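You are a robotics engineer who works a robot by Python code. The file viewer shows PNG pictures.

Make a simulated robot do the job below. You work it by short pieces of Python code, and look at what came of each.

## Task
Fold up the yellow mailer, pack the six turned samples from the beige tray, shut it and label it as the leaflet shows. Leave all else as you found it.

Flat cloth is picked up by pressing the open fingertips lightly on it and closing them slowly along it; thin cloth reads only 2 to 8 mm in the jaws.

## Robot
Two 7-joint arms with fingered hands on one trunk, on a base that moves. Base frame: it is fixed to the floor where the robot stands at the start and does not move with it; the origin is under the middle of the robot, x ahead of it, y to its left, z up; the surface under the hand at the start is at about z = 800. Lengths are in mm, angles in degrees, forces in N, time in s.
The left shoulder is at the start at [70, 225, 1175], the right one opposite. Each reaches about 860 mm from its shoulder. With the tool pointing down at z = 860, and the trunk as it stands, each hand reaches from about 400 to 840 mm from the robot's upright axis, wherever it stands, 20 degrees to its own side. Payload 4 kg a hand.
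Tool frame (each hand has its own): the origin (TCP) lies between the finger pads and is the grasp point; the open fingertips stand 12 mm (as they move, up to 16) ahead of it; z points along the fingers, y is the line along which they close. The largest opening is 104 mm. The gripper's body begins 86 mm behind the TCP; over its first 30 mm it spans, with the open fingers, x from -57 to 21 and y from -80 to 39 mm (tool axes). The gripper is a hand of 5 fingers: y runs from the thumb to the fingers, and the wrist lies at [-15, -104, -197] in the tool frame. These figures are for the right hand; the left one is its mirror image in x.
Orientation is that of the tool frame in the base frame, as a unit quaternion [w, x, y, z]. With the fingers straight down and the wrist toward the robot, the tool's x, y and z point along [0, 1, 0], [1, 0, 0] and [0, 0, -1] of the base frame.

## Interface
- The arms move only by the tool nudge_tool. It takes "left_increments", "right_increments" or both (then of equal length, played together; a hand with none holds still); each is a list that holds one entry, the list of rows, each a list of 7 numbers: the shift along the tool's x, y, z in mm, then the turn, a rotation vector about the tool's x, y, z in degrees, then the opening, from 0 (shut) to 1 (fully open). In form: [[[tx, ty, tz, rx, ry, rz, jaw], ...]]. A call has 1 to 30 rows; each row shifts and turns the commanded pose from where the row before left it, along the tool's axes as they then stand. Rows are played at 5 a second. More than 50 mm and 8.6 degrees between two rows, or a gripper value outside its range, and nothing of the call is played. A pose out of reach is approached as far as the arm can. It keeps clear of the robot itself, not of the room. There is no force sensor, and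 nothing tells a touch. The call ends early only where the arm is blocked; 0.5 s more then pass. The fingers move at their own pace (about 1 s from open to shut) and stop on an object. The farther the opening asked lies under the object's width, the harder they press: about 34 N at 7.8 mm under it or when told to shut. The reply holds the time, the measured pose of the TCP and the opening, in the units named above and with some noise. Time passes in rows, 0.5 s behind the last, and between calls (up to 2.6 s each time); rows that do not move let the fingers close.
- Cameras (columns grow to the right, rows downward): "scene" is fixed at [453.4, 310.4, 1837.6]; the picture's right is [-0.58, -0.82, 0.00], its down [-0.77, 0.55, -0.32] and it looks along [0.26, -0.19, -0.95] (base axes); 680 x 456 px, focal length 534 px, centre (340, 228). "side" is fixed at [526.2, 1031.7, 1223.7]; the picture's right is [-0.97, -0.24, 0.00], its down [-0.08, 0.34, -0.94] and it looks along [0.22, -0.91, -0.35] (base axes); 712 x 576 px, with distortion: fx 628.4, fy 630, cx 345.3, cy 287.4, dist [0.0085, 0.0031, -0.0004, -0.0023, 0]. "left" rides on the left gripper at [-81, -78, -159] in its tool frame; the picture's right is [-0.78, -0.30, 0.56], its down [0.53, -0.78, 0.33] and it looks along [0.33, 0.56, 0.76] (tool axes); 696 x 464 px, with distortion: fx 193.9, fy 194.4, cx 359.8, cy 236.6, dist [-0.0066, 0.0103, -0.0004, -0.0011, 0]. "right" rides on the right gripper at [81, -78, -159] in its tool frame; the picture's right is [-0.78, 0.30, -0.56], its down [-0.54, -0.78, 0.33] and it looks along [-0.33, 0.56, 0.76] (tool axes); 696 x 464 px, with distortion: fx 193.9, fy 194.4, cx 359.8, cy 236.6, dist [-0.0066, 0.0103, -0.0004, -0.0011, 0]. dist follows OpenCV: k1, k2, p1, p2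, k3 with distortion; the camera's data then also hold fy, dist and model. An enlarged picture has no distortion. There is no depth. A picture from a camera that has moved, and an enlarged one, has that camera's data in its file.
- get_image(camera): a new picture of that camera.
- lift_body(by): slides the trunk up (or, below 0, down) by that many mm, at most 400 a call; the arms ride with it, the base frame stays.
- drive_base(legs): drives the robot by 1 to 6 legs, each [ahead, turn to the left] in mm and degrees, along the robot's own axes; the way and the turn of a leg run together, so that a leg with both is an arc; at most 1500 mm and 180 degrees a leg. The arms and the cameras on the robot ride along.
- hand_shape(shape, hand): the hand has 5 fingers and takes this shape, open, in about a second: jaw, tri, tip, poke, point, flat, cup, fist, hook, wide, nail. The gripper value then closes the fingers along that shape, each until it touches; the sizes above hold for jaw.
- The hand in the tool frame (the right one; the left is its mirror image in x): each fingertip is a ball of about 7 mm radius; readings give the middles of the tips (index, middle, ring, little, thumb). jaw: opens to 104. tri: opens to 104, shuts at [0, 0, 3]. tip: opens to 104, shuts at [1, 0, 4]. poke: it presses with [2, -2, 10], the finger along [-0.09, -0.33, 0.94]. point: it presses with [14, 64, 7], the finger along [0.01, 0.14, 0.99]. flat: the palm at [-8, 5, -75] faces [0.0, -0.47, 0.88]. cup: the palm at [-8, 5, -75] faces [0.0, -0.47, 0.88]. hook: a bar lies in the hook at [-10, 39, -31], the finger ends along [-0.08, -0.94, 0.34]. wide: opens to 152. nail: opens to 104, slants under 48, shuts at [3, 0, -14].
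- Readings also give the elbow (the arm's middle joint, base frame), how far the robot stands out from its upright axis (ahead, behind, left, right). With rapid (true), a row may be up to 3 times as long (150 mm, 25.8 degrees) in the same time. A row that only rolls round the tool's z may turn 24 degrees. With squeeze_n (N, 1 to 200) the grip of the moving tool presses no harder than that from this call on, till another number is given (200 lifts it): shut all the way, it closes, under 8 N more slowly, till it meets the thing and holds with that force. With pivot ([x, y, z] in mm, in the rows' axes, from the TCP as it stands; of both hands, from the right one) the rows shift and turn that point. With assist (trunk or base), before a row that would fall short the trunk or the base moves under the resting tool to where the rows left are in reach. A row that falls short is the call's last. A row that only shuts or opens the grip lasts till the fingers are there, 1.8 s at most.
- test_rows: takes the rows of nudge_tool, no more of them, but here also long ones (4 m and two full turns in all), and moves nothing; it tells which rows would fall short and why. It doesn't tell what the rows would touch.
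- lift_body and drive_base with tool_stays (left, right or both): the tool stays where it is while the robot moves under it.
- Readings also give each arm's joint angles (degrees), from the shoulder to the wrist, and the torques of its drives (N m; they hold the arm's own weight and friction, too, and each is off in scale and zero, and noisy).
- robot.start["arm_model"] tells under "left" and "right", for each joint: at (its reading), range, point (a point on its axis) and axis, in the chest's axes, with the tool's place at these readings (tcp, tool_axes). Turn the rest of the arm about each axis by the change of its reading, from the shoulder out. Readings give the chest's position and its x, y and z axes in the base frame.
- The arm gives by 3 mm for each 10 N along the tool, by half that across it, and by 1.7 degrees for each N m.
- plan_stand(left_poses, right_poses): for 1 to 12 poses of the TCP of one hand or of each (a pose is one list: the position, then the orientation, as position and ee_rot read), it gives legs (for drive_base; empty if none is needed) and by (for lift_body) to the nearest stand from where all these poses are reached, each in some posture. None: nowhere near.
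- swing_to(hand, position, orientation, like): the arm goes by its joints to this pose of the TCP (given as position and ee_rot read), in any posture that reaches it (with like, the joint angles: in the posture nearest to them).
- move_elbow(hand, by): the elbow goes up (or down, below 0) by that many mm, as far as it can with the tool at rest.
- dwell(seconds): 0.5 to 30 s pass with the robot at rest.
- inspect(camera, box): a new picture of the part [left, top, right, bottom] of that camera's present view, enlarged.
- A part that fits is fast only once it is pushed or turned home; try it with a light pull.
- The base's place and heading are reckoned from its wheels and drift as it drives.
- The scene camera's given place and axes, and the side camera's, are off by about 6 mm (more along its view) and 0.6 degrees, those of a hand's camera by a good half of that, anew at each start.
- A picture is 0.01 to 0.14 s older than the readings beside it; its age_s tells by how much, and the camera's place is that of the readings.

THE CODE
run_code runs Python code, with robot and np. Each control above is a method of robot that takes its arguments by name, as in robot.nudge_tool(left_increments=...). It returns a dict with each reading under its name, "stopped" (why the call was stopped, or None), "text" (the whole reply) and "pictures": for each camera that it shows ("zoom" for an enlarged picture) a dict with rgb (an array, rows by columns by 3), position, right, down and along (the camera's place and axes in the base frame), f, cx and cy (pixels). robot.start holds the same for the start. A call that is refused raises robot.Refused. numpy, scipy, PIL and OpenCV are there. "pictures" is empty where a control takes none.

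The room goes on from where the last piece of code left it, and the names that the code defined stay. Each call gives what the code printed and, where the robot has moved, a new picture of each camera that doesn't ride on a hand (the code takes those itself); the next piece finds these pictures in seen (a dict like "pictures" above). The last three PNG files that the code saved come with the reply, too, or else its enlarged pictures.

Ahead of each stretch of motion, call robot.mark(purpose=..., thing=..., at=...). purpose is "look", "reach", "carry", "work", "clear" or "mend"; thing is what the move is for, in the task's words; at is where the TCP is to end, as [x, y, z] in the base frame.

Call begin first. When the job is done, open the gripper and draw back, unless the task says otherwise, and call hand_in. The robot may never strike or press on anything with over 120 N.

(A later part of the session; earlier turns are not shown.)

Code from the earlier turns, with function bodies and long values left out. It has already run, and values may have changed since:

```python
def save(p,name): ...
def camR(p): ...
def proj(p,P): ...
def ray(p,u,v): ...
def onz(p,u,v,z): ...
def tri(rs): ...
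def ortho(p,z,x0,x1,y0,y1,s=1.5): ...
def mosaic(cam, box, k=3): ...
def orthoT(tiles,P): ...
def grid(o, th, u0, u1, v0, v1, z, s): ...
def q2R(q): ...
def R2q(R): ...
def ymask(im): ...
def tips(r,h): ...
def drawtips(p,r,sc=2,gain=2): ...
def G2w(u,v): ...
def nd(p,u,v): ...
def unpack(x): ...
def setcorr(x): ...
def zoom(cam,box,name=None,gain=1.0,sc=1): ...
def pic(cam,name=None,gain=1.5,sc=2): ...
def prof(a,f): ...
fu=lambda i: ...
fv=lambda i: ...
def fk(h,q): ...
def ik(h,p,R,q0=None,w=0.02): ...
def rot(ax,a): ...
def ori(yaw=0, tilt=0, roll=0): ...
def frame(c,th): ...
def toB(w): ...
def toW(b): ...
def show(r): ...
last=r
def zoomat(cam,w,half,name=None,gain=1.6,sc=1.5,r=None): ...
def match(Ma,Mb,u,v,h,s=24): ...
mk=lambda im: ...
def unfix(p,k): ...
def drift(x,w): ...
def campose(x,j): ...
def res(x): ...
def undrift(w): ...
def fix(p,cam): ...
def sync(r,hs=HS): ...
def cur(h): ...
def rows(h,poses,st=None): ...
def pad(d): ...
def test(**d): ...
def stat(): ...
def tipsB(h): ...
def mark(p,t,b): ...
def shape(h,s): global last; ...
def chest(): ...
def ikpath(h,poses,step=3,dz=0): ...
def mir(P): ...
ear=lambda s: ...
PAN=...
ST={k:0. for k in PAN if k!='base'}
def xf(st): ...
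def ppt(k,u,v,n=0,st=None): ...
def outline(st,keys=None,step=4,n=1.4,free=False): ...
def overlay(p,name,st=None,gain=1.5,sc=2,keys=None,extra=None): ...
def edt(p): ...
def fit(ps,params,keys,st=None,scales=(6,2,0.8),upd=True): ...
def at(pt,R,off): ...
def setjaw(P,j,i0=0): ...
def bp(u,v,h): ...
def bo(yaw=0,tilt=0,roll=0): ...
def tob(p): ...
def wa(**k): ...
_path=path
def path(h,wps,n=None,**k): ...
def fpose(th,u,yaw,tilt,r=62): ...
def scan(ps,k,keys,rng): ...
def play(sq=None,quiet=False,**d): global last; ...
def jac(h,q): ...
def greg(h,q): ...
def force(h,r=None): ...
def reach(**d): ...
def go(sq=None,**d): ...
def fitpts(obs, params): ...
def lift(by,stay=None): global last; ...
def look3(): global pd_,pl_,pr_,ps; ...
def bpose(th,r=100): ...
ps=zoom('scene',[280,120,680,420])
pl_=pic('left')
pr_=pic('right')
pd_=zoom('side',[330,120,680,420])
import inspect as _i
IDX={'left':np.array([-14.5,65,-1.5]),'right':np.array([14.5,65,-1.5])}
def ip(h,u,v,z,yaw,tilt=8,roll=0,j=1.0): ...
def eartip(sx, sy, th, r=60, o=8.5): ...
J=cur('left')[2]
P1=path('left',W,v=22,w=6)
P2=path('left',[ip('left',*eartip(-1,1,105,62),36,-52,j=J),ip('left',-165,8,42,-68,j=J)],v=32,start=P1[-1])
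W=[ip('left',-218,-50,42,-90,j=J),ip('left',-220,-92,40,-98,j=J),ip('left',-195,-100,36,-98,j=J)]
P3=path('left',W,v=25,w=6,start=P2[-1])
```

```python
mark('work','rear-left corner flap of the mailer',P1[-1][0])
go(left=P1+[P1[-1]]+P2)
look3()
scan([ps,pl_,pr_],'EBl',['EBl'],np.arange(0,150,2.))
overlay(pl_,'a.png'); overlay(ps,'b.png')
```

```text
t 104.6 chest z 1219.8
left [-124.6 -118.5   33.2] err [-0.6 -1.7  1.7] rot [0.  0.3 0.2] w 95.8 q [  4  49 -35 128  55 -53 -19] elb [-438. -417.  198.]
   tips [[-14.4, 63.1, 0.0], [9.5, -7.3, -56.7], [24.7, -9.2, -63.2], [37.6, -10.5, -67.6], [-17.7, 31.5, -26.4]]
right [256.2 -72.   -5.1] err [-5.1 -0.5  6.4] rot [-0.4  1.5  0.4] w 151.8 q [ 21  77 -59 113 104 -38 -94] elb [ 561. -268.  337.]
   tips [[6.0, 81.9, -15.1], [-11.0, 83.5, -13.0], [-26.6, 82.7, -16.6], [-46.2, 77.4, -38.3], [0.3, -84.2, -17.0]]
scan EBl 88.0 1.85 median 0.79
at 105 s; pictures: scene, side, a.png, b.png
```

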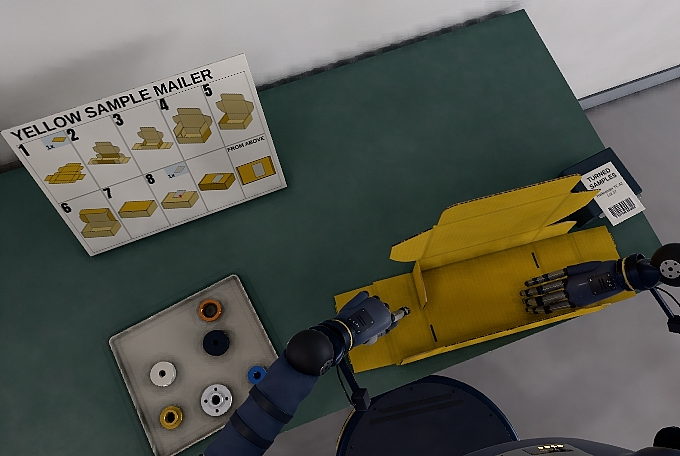

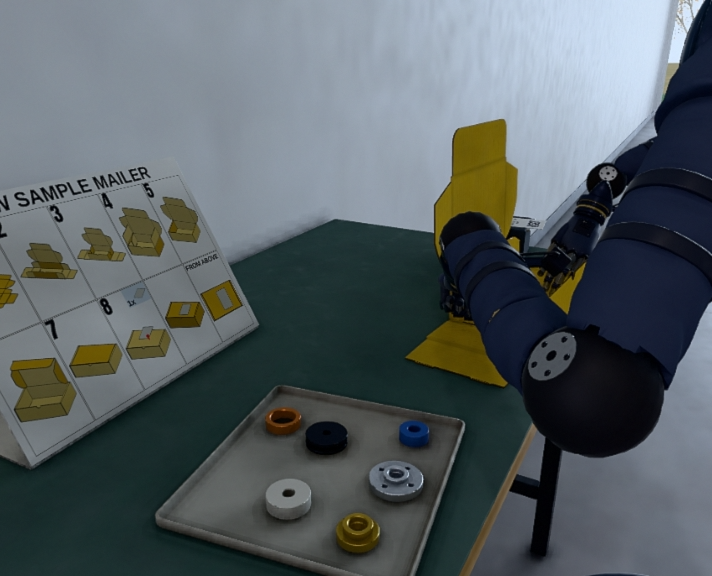

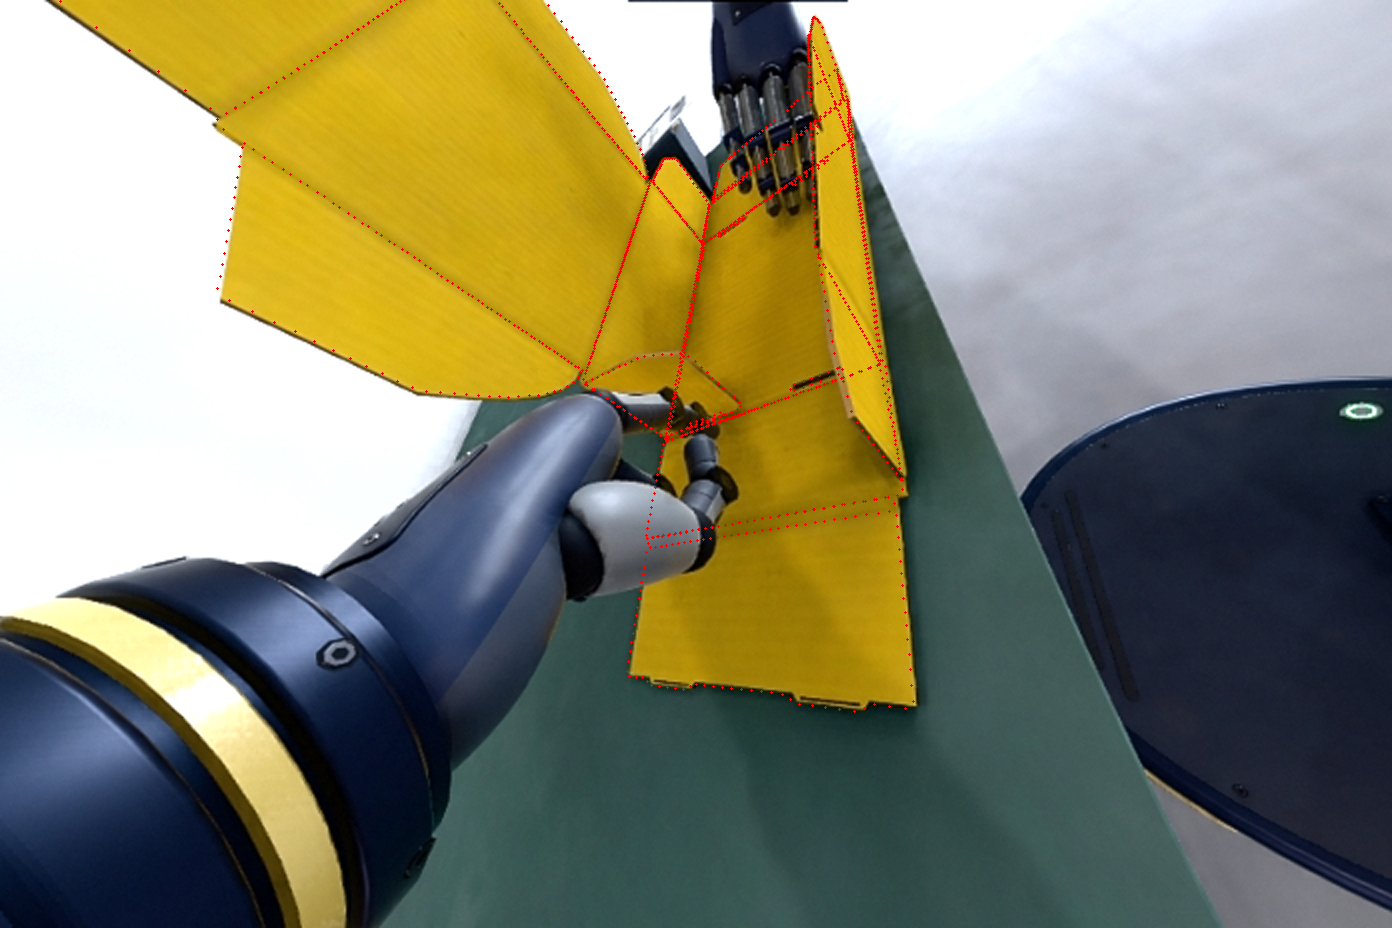

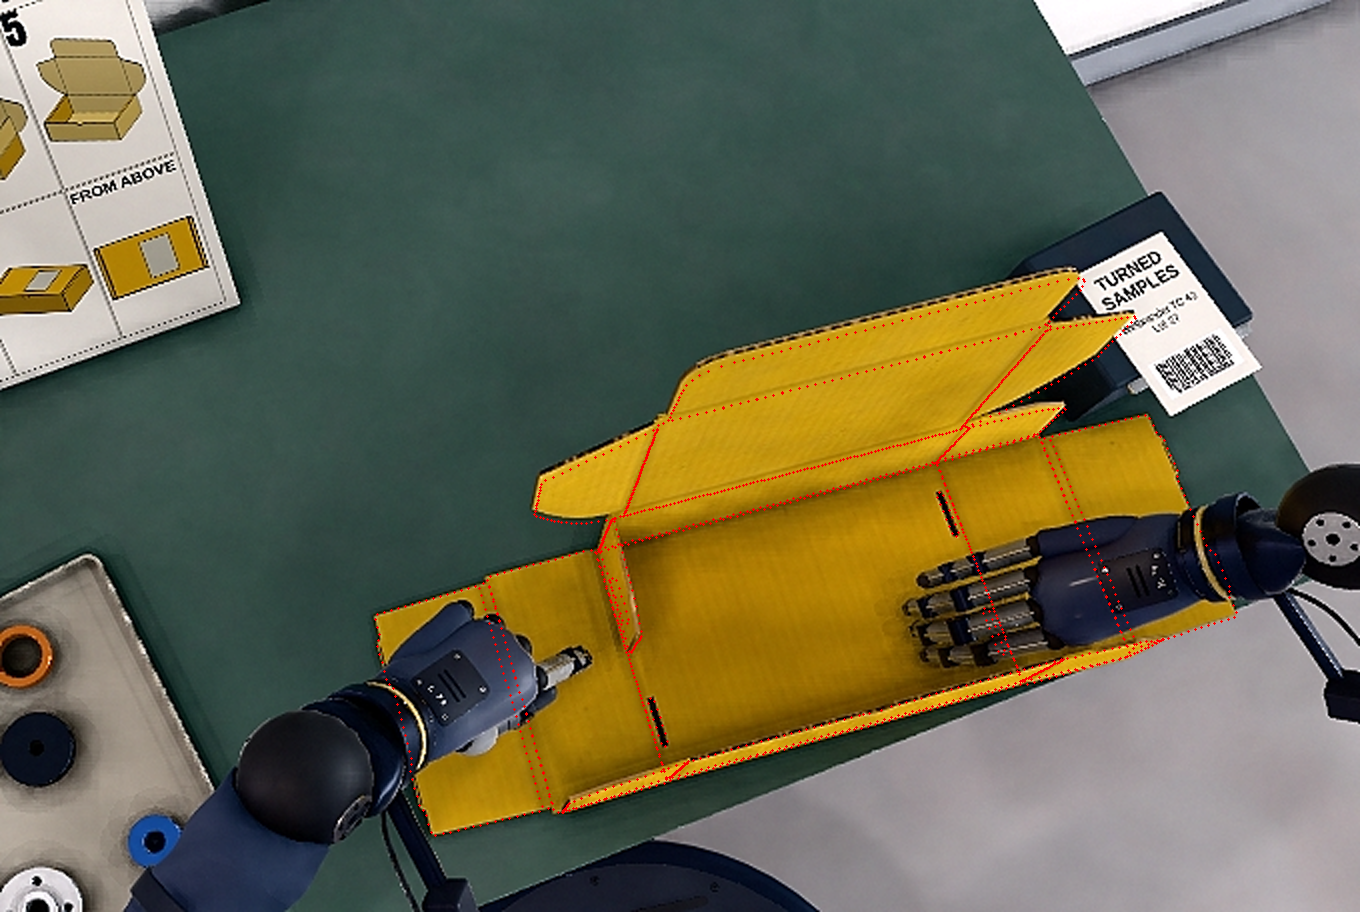

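```python
W=[ip('left',-220,-48,42,-90),ip('left',-223,-92,40,-98),ip('left',-197,-101,36,-98)]
for th,yw in [(0,-98),(22,-96),(45,-94),(68,-92),(90,-90),(115,-88),(142,-86)]:
    W.append(ip('left',*eartip(-1,-1,th),34,yw))
P3=path('left',W,v=25,w=6)
P4=path('left',[ip('left',*eartip(-1,-1,110),42,-84),ip('left',-142,-24,68,-78,6),ip('left',-140,-22,112,-66,4),ip('left',-118,-20,128,-52,2)],v=32,start=P3[-1])
# reach of the pinch that follows
for u,t in [(-40,0),(-40,-6),(-40,-12),(0,0),(-80,0)]:
    Q=path('left',[(bp(u,-81,120),bo(0,t),.5),(bp(u,-81,46),bo(0,t),.5)],start=P4[-1]); print(u,t,reach(left=P3+P4+Q))
mark('work','front-left corner flap of the mailer',P3[-1][0])
go(left=P3+[P3[-1]]+P4)
look3()
scan([ps,pl_,pr_],'EFl',['EFl'],np.arange(0,150,2.))
overlay(pl_,'a.png'); overlay(ps,'b.png')
```

```text
NOT IN REACH ['left hand would fall short: row 18, 19, 20, 21, 22, 23, 24, 25, 26 (row 18: joint 4 at its end (1 is at the shoulder); short by 4.0 mm and 2.0 degrees; another posture of the arm reaches the last pose; with assist the robot looks for a place from which the rows are in reach)']
-40 0 False
NOT IN REACH ['left hand would fall short: row 18, 19, 20, 21, 22, 23, 24, 25 (row 18: joint 4 at its end (1 is at the shoulder); short by 4.0 mm and 2.0 degrees; another posture of the arm reaches the last pose; with assist the robot looks for a place from which the rows are in reach)']
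-40 -6 False
NOT IN REACH ['left hand would fall short: row 18, 19, 20, 21, 22, 23, 24 (row 18: joint 4 at its end (1 is at the shoulder); short by 4.0 mm and 2.0 degrees; another posture of the arm reaches the last pose; with assist the robot looks for a place from which the rows are in reach)']
-40 -12 False
NOT IN REACH ['left hand would fall short: row 18, 19, 20, 21, 22, 23, 24 (row 18: joint 4 at its end (1 is at the shoulder); short by 4.0 mm and 2.0 degrees; another posture of the arm reaches the last pose; with assist the robot looks for a place from which the rows are in reach)']
0 0 False
NOT IN REACH ['left hand would fall short: row 18, 19, 20, 21, 22, 23, 24, 25, 26, 27, 28, 29, 30 (row 18: joint 4 at its end (1 is at the shoulder); short by 4.0 mm and 2.0 degrees; the last pose is in reach with the trunk moved by 50.0 mm; with assist the robot looks for a place from which the rows are in reach)']
-80 0 False
NOT IN REACH ['left hand would fall short: row 22, 23 (row 22: joint 4 at its end (1 is at the shoulder); short by 15.0 mm and 5.0 degrees; the last pose is in reach with the trunk moved by 50.0 mm; with assist the robot looks for a place from which the rows are in reach)']
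Traceback (most recent call last):
  File "code65", line 10, in <module>
    go(left=P3+[P3[-1]]+P4)
    ~~^^^^^^^^^^^^^^^^^^^^^
  File "code45", line 13, in go
    raise RuntimeError('not in reach')
RuntimeError: not in reach
at 105 s; pictures: scene, side
```

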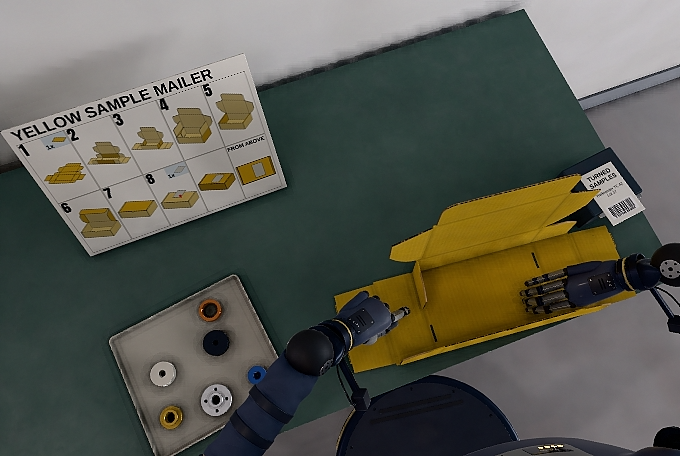

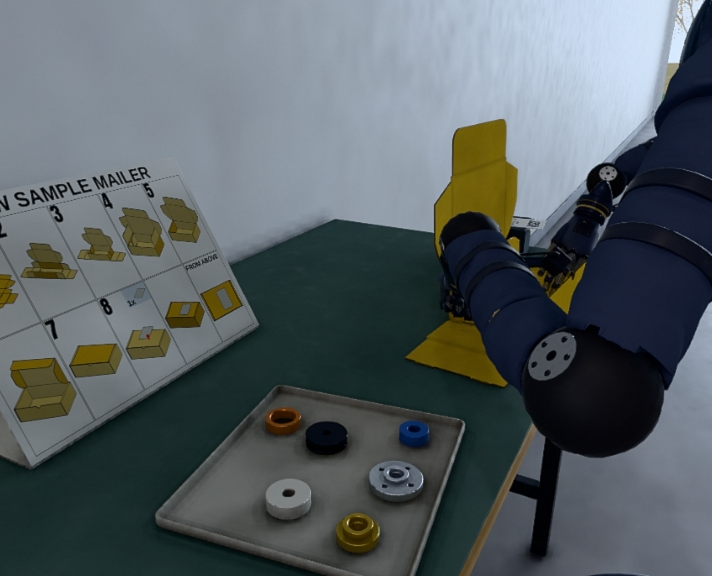

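```python
P4=path('left',[ip('left',*eartip(-1,-1,116),44,-85),ip('left',-122,-20,72,-84,6),ip('left',-100,-14,108,-80,3),ip('left',-60,-12,122,-72,0)],v=32,start=P3[-1])
print(reach(left=P3+P4), tob(P4[-1][0]))
for u,t in [(-40,0),(-40,-6),(-40,-12),(0,0),(-20,0)]:
    Q=path('left',[(bp(u-25,-55,120),bo(-35,t),.5),(bp(u,-79,100),bo(-3,t),.5),(bp(u,-81,46),bo(0,t),.5)],start=P4[-1]); print(u,t,reach(left=P3+P4+Q))
```

```text
True [-126.29941998  -18.29578515  120.5       ]
-40 0 True
-40 -6 True
-40 -12 True
0 0 True
-20 0 True
at 105 s; pictures: scene, side
```

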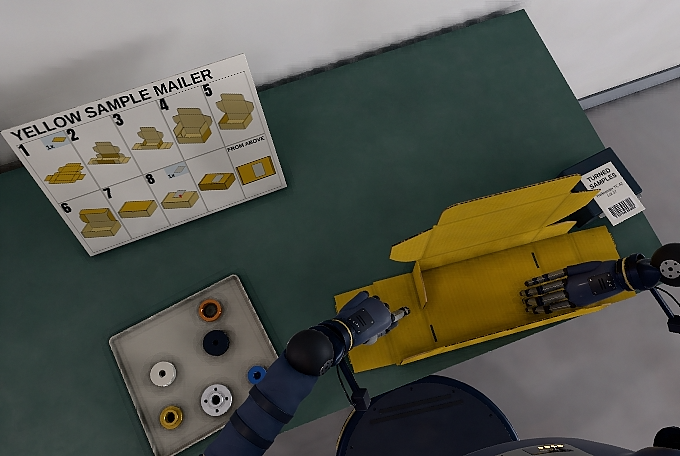

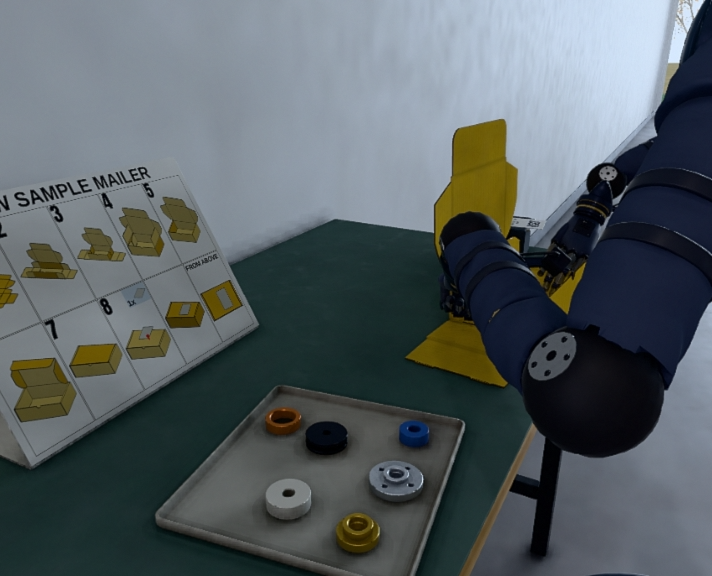

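```python
mark('work','front-left corner flap of the mailer',P3[-1][0])
go(left=P3+[P3[-1]]+P4)
look3()
scan([ps,pl_,pr_],'EFl',['EFl'],np.arange(0,150,2.))
fit([ps,pl_,pr_],['du','dv','yaw','F','B','EFl','EBl'],['base','F','EFl','EBl','EFr','EBr','Sl','Il','Sr','Ir'],scales=(2,0.8))
overlay(pl_,'a.png'); overlay(ps,'b.png')
```

```text
t 109.3 chest z 1218.3
left [ -17.2 -117.8  121.2] err [ 2.1 -5.   0.7] rot [0.2 0.1 0.4] w 95.8 q [ 28  27 -49 133  45 -86   3] elb [-351. -277.  164.]
   tips [[-14.0, 62.3, -0.2], [9.5, -7.3, -56.7], [24.7, -9.2, -63.2], [37.6, -10.5, -67.6], [-17.7, 31.5, -26.4]]
right [256.4 -72.   -4.9] err [-5.  -0.5  6.6] rot [-0.3  1.6  0.4] w 152.0 q [ 21  77 -59 114 104 -38 -93] elb [ 558. -268.  338.]
   tips [[6.6, 82.5, -14.2], [-11.0, 83.5, -13.0], [-26.6, 82.7, -16.6], [-46.2, 77.4, -38.3], [0.1, -86.1, -16.5]]
scan EFl 94.0 1.19 median 0.48
fit {'du': 101.6, 'dv': -70.9, 'yaw': 10.7, 'F': 91.7, 'B': 83.5, 'EFl': 93.2, 'EBl': 87.1} inliers 0.42
at 109 s; pictures: scene, side, a.png, b.png
```

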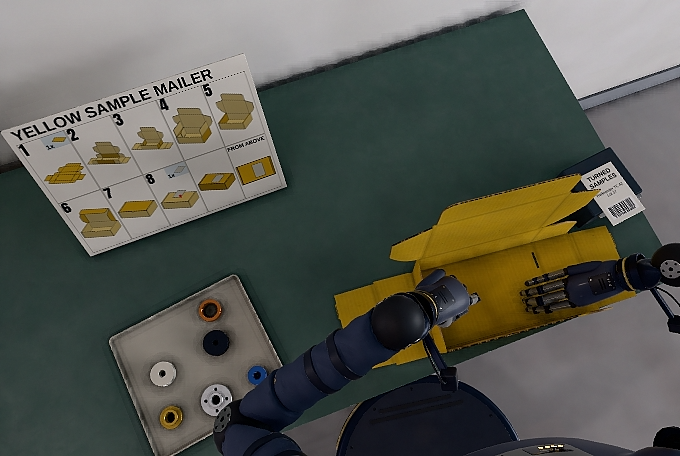

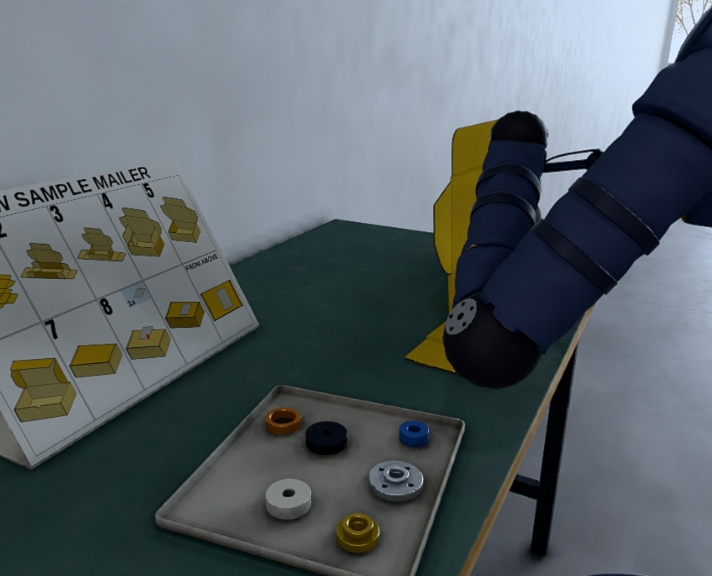

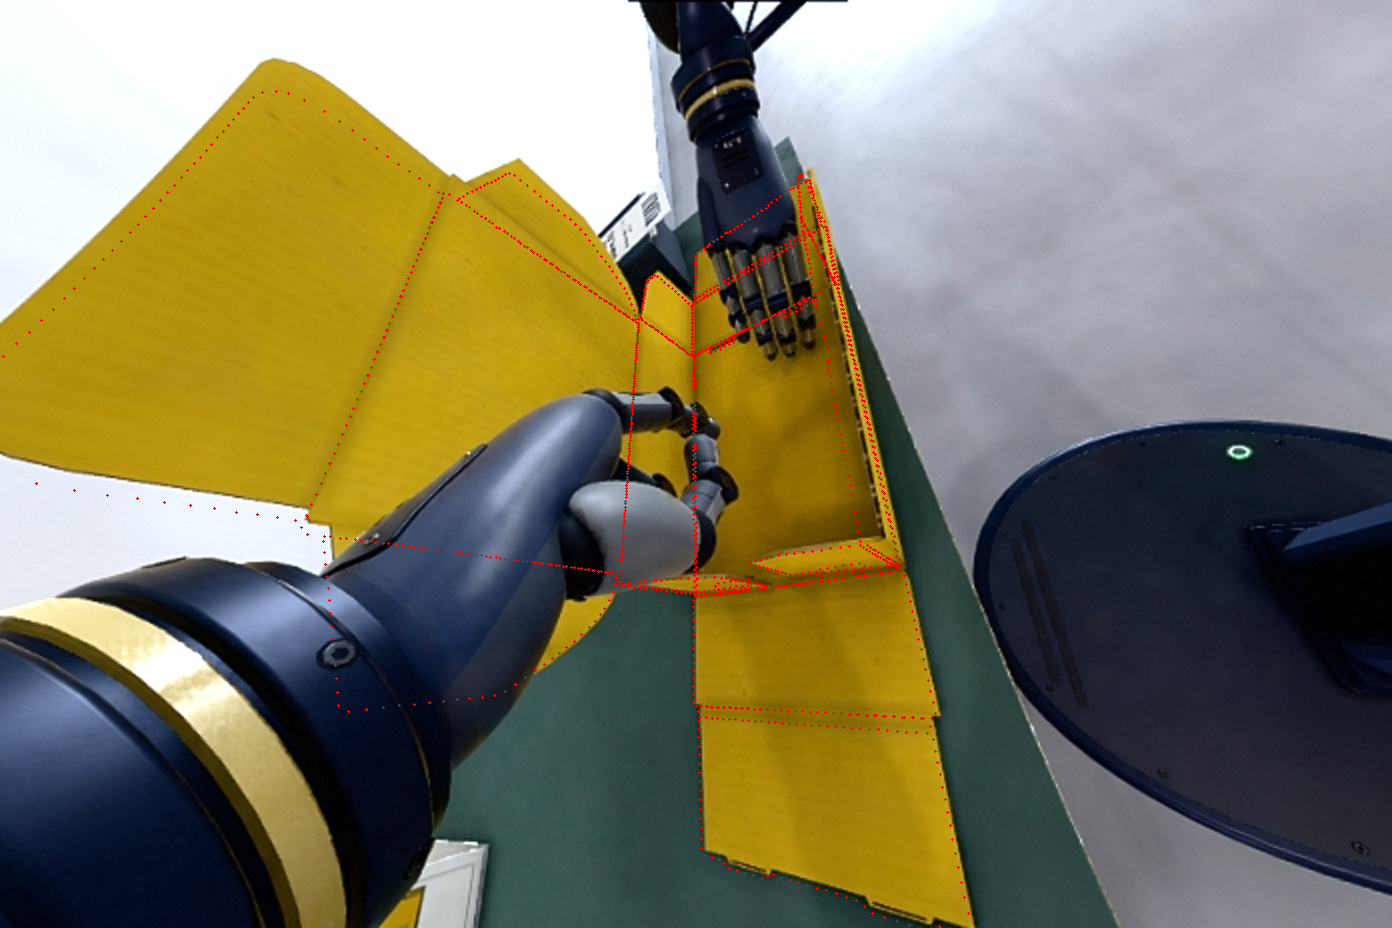

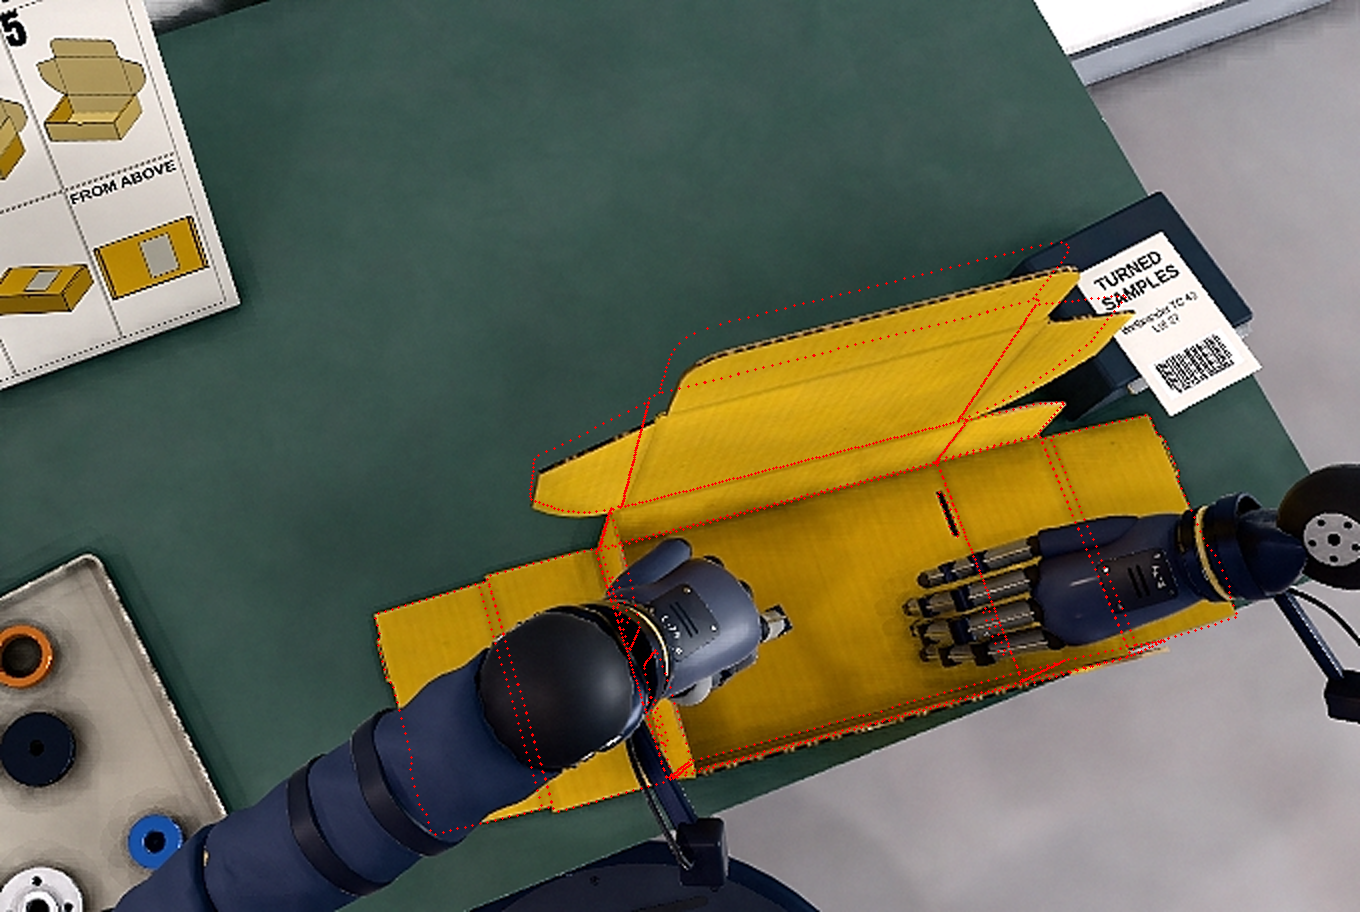

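```python
ST['B']=87.6
scan([ps,pl_,pr_],'F',['F','EFr'],np.arange(75,100,.5))
fit([ps,pl_,pr_],['F','EFr','EFl'],['F','EFl','EFr'],scales=(2,0.8))
fit([ps,pl_,pr_],['B','L','T','Wl','Wr'],['EBr','L','T','Wl','Wr'],scales=(2,0.8))
overlay(pr_,'a.png'); overlay(ps,'b.png')
```

```text
scan F 85.0 2.06 median 0.95
fit {'F': 85.1, 'EFr': -2.4, 'EFl': 92.0} inliers 0.63
fit {'B': 85.3, 'L': 1.5, 'T': -3.4, 'Wl': 3.4, 'Wr': -1.3} inliers 0.5
at 109 s; pictures: a.png, b.png
```

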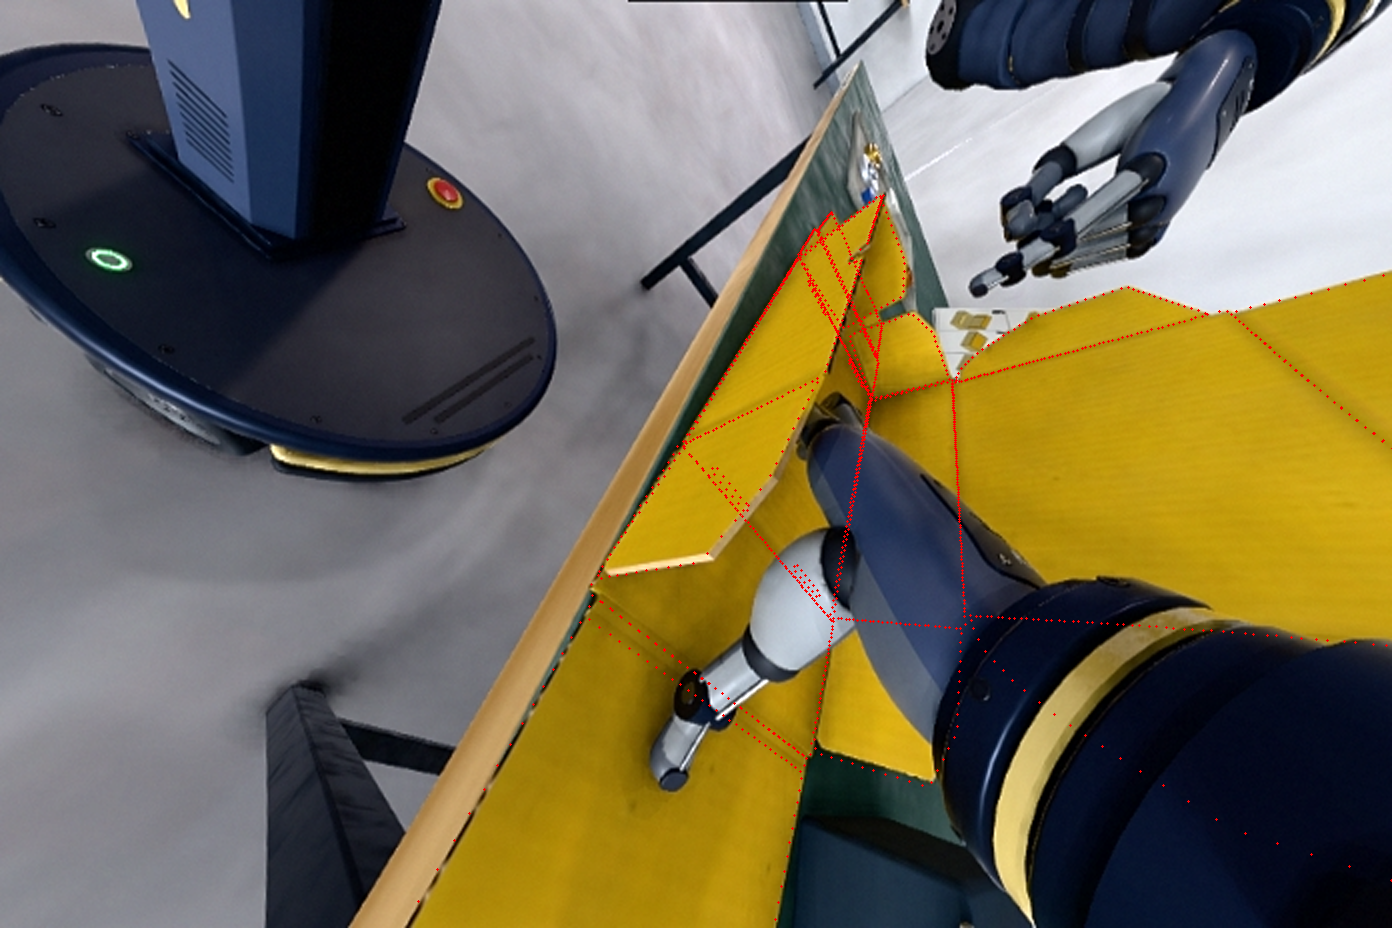

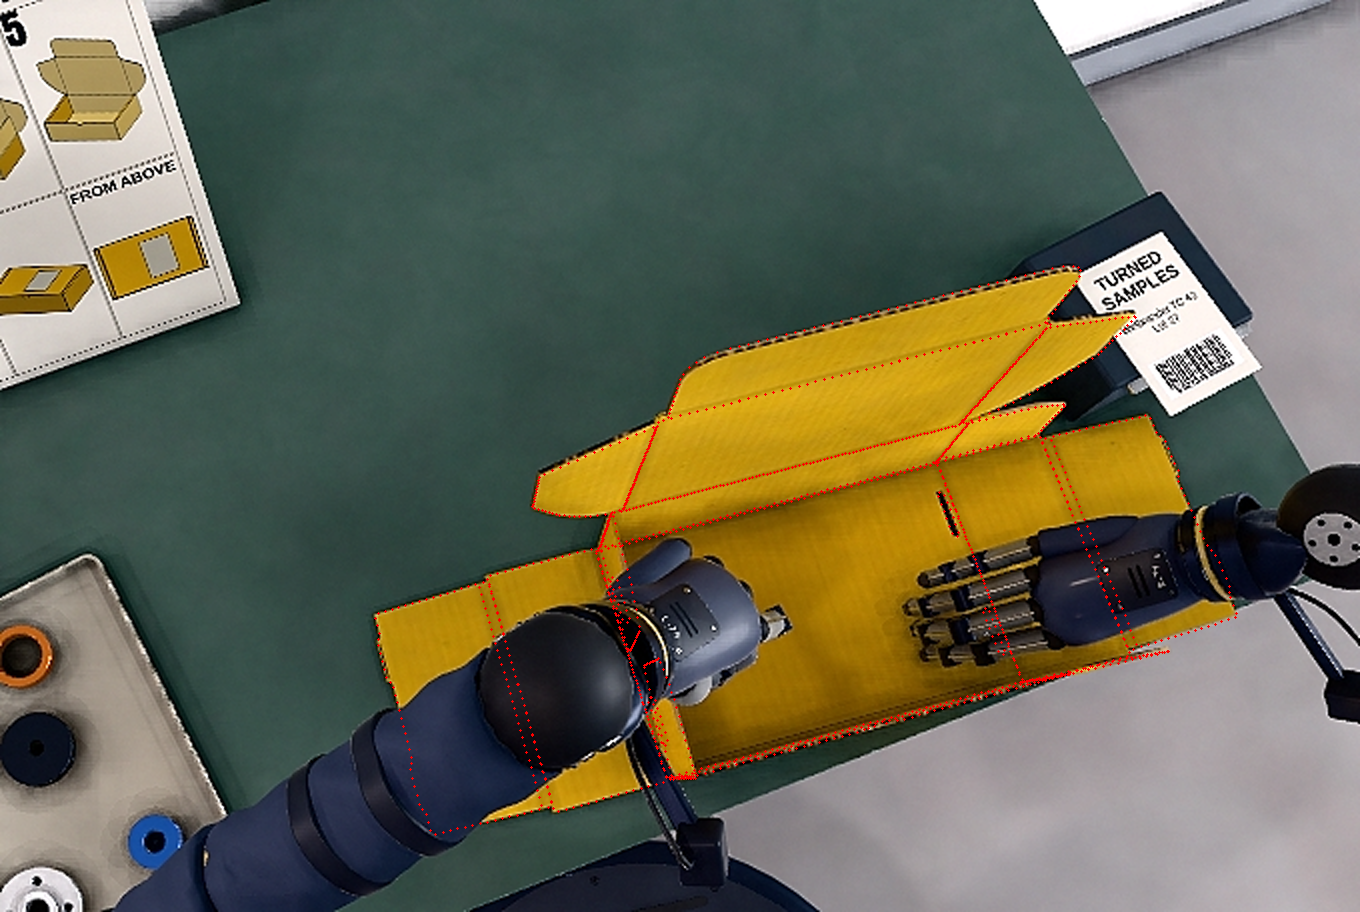

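```python
UP=-25
mark('reach','front wall of the mailer',bp(UP,-83,46))
shape('left','jaw')
Q=path('left',[(bp(UP-30,-52,118),bo(-35),.5),(bp(UP,-81,100),bo(-3),.5),(bp(UP,-82,46),bo(0),.5)],v=34,w=7.5)
Q=setjaw(Q,.45)
go(left=Q,sq=200)
look3()
print(tob(tipsB('left')))
save(drawtips(pl_,last,2,1.5),'a.png')
```

```text
t 114.1 chest z 1218.8
left [  94.4 -161.4   47.5] err [ 2.2 -5.2  1.5] rot [ 0.1 -0.2 -0.1] w 47.1 q [  57   -4 -106  116   23 -114  119] elb [-189. -143.  235.]
   tips [[-6.4, 30.1, 4.1], [11.0, 31.1, 4.0], [26.9, 30.5, 0.1], [43.0, 33.8, -11.6], [0.3, -30.3, 2.3]]
right [257.1 -71.8  -4.9] err [-4.2 -0.2  6.6] rot [-0.4  1.6  0.2] w 151.9 q [ 21  77 -59 114 104 -38 -93] elb [ 561. -268.  340.]
   tips [[6.3, 83.6, -14.2], [-11.0, 83.5, -13.0], [-26.6, 82.7, -16.6], [-46.2, 77.4, -38.3], [-1.2, -84.4, -17.1]]
[[ -17.3578983   -57.45618556   43.43365354]
 [ -34.75687151  -56.43490634   43.48580591]
 [ -50.66837771  -57.01745206   47.34127098]
 [ -66.79679702  -53.70383536   58.99820175]
 [ -24.13683501 -117.84885909   45.18322537]]
at 114 s; pictures: scene, side, a.png
```

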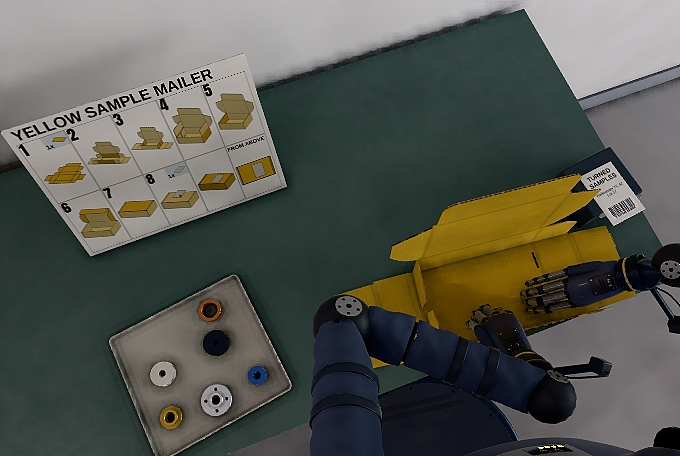

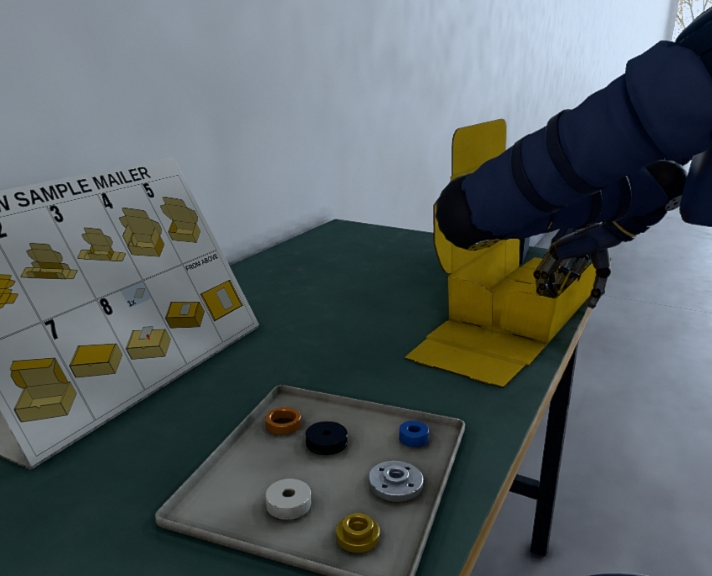

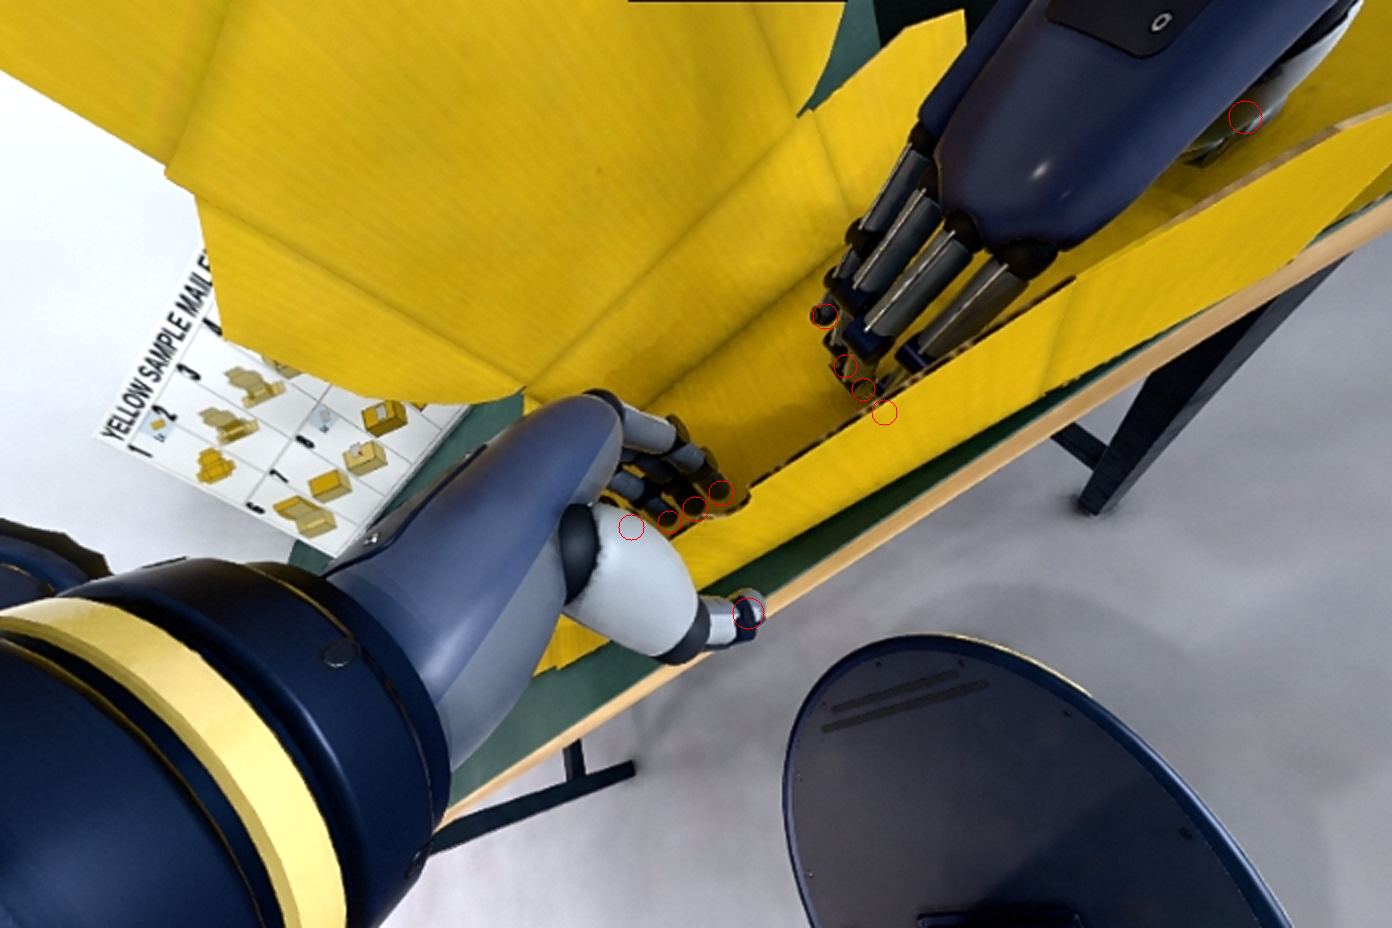

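```python
p,R,_=cur('left')
p=p+[0,2,0]
ST0=dict(ST)
pr,Rr,jr=cur('right')
PR=path('right',[(pr+[0,6,50],Rr,jr),(pr+[0,18,112],bo(93,2,-6),jr)],v=36)
d=np.array([-106,36,0.]); e=-rot([0,0,1],ST['yaw'])[:,0]
PL=path('left',[(p+[0,0,12]+e*12,R,0),(p+[0,0,16]+e*62,R,0),(p+[-98,8,16],R,0),(p+d+[0,-6,13],R,0),(p+d,R,0)],v=20,start=(p,R,0))
print(len(PR),len(PL),reach(left=[(p,R,0)]+PL), reach(right=PR))
mark('reach','front wall of the mailer',p)
go(left=[(p,R,0)],sq=200)
mark('clear','mailer base',PR[-1][0])
go(right=PR)
mark('carry','mailer',PL[-1][0])
go(left=PL)
print(force('left'))
ST['du']+=d[0]; ST['dv']+=d[1]; ST['F']=89
look3()
fit([ps,pl_,pr_],['du','dv','yaw'],['base','Sl','Il','Sr','Ir','Ml','Mr'])
fit([ps,pl_,pr_],['F','EFr','EFl'],['F','EFl','EFr'],scales=(3,0.8))
fit([ps,pl_,pr_],['B','L','T','Wl','Wr'],['EBr','L','T','Wl','Wr'],scales=(3,0.8))
overlay(pr_,'a.png'); overlay(ps,'b.png')
```

```text
5 9 True True
t 114.8 chest z 1219.2
left [  93.1 -156.5   47.4] err [ 0.9 -2.4  1.4] rot [ 0.1 -0.2 -0.1] w 36.5 q [  56   -4 -105  116   21 -114  117] elb [-188. -146.  233.]
   tips [[-5.7, 25.0, 3.8], [10.8, 24.3, 4.0], [27.3, 25.2, -0.4], [43.2, 26.0, -12.0], [-0.6, -25.6, 2.4]]
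right [256.8 -71.6  -4.9] err [-4.5 -0.1  6.6] rot [-0.4  1.6  0.4] w 151.9 q [ 21  77 -59 114 104 -38 -94] elb [ 561. -268.  340.]
   tips [[6.3, 83.6, -14.2], [-11.0, 83.5, -13.0], [-26.6, 82.7, -16.6], [-46.2, 77.4, -38.3], [-0.4, -84.7, -16.6]]
t 116.6 chest z 1221.1
left [  93.5 -156.4   46.5] err [ 1.4 -2.3  0.5] rot [ 0.   0.  -0.2] w 0.0 q [  56   -4 -105  116   21 -114  117] elb [-188. -146.  233.]
   tips [[-3.8, 3.4, 2.7], [12.2, 3.4, 4.8], [28.1, 3.7, 1.1], [42.8, 3.7, -11.5], [-0.8, -7.9, 3.1]]
right [260.4 -51.2  99.3] err [-0.9  2.3 -1.2] rot [-0.1 -0.1  0.3] w 151.9 q [ 32  80 -51 117 110 -58 -77] elb [ 564. -262.  365.]
   tips [[5.4, 81.7, -14.2], [-11.0, 83.5, -13.0], [-26.6, 82.7, -16.6], [-46.2, 77.4, -38.3], [-0.5, -84.5, -15.0]]
NOT IN REACH ["left hand would fall short: row 3 (row 3: the arm would meet the robot's body; short by 5.0 mm and 0.0 degrees; another posture of the arm reaches the last pose; with assist the robot looks for a place from which the rows are in reach)"]
Traceback (most recent call last):
  File "code70", line 14, in <module>
    go(left=PL)
    ~~^^^^^^^^^
  File "code45", line 13, in go
    raise RuntimeError('not in reach')
RuntimeError: not in reach
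at 117 s; pictures: scene, side
```

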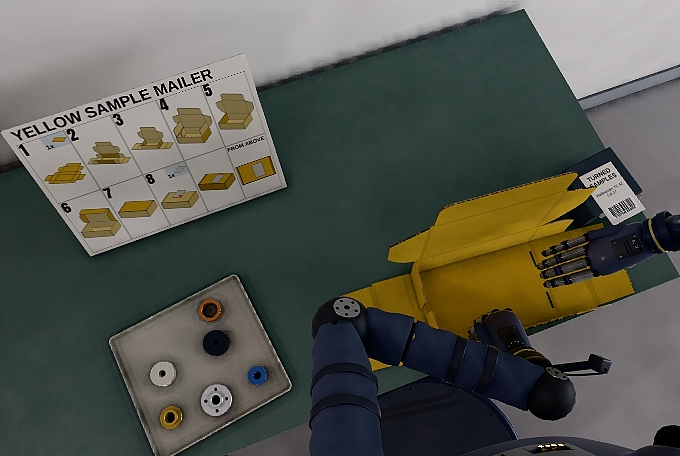

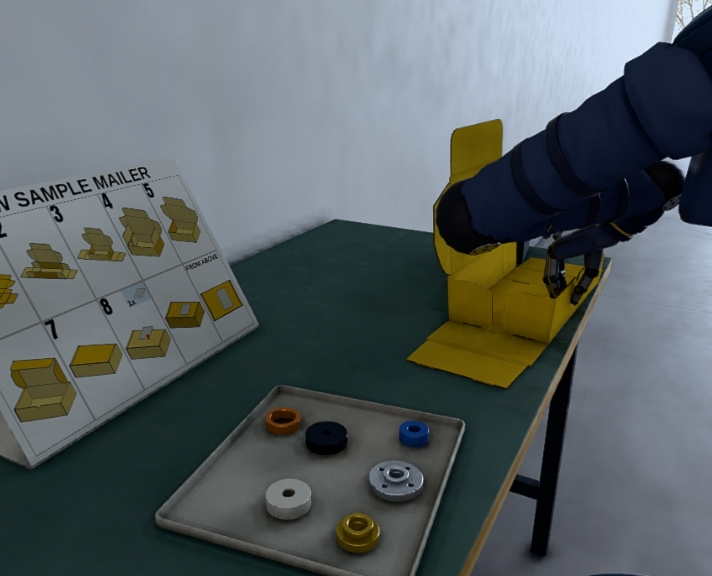

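```python
look3()
fit([ps,pl_,pr_],['du','dv','yaw'],['base','Sl','Il','Sr','Ir','Ml','Mr'],scales=(4,2,.8))
fit([ps,pl_,pr_],['F','EFr','EFl'],['F','EFl','EFr'],scales=(3,0.8))
fit([ps,pl_,pr_],['B','L','T','Wl','Wr'],['EBr','L','T','Wl','Wr'],scales=(5,3,0.8))
overlay(pr_,'a.png'); overlay(ps,'b.png')
p,R,_=cur('left'); print(tob(p),force('left'))
def rz(a): return rot([0,0,1],a)
PL=path('left',[(p+[-12,4,10],rz(-2)@R,0),(p+[-55,12,14],rz(-4)@R,0),(p+[-92,26,13],rz(-4)@R,0),(p+[-104,38,9],rz(-3)@R,0),(p+[-106,42,0],rz(-3)@R,0)],v=20)
print(reach(left=PL))
```

```text
fit {'du': 98.6, 'dv': -69.5, 'yaw': 11.9} inliers 0.44
fit {'F': 86.5, 'EFr': -3.2, 'EFl': 90.0} inliers 0.42
fit {'B': 84.5, 'L': 1.6, 'T': -1.0, 'Wl': 4.9, 'Wr': -0.6} inliers 0.53
[-23.74044266 -81.49690693  46.        ] [ 0.  -4.   5.1]
True
at 117 s; pictures: scene, side, a.png, b.png
```

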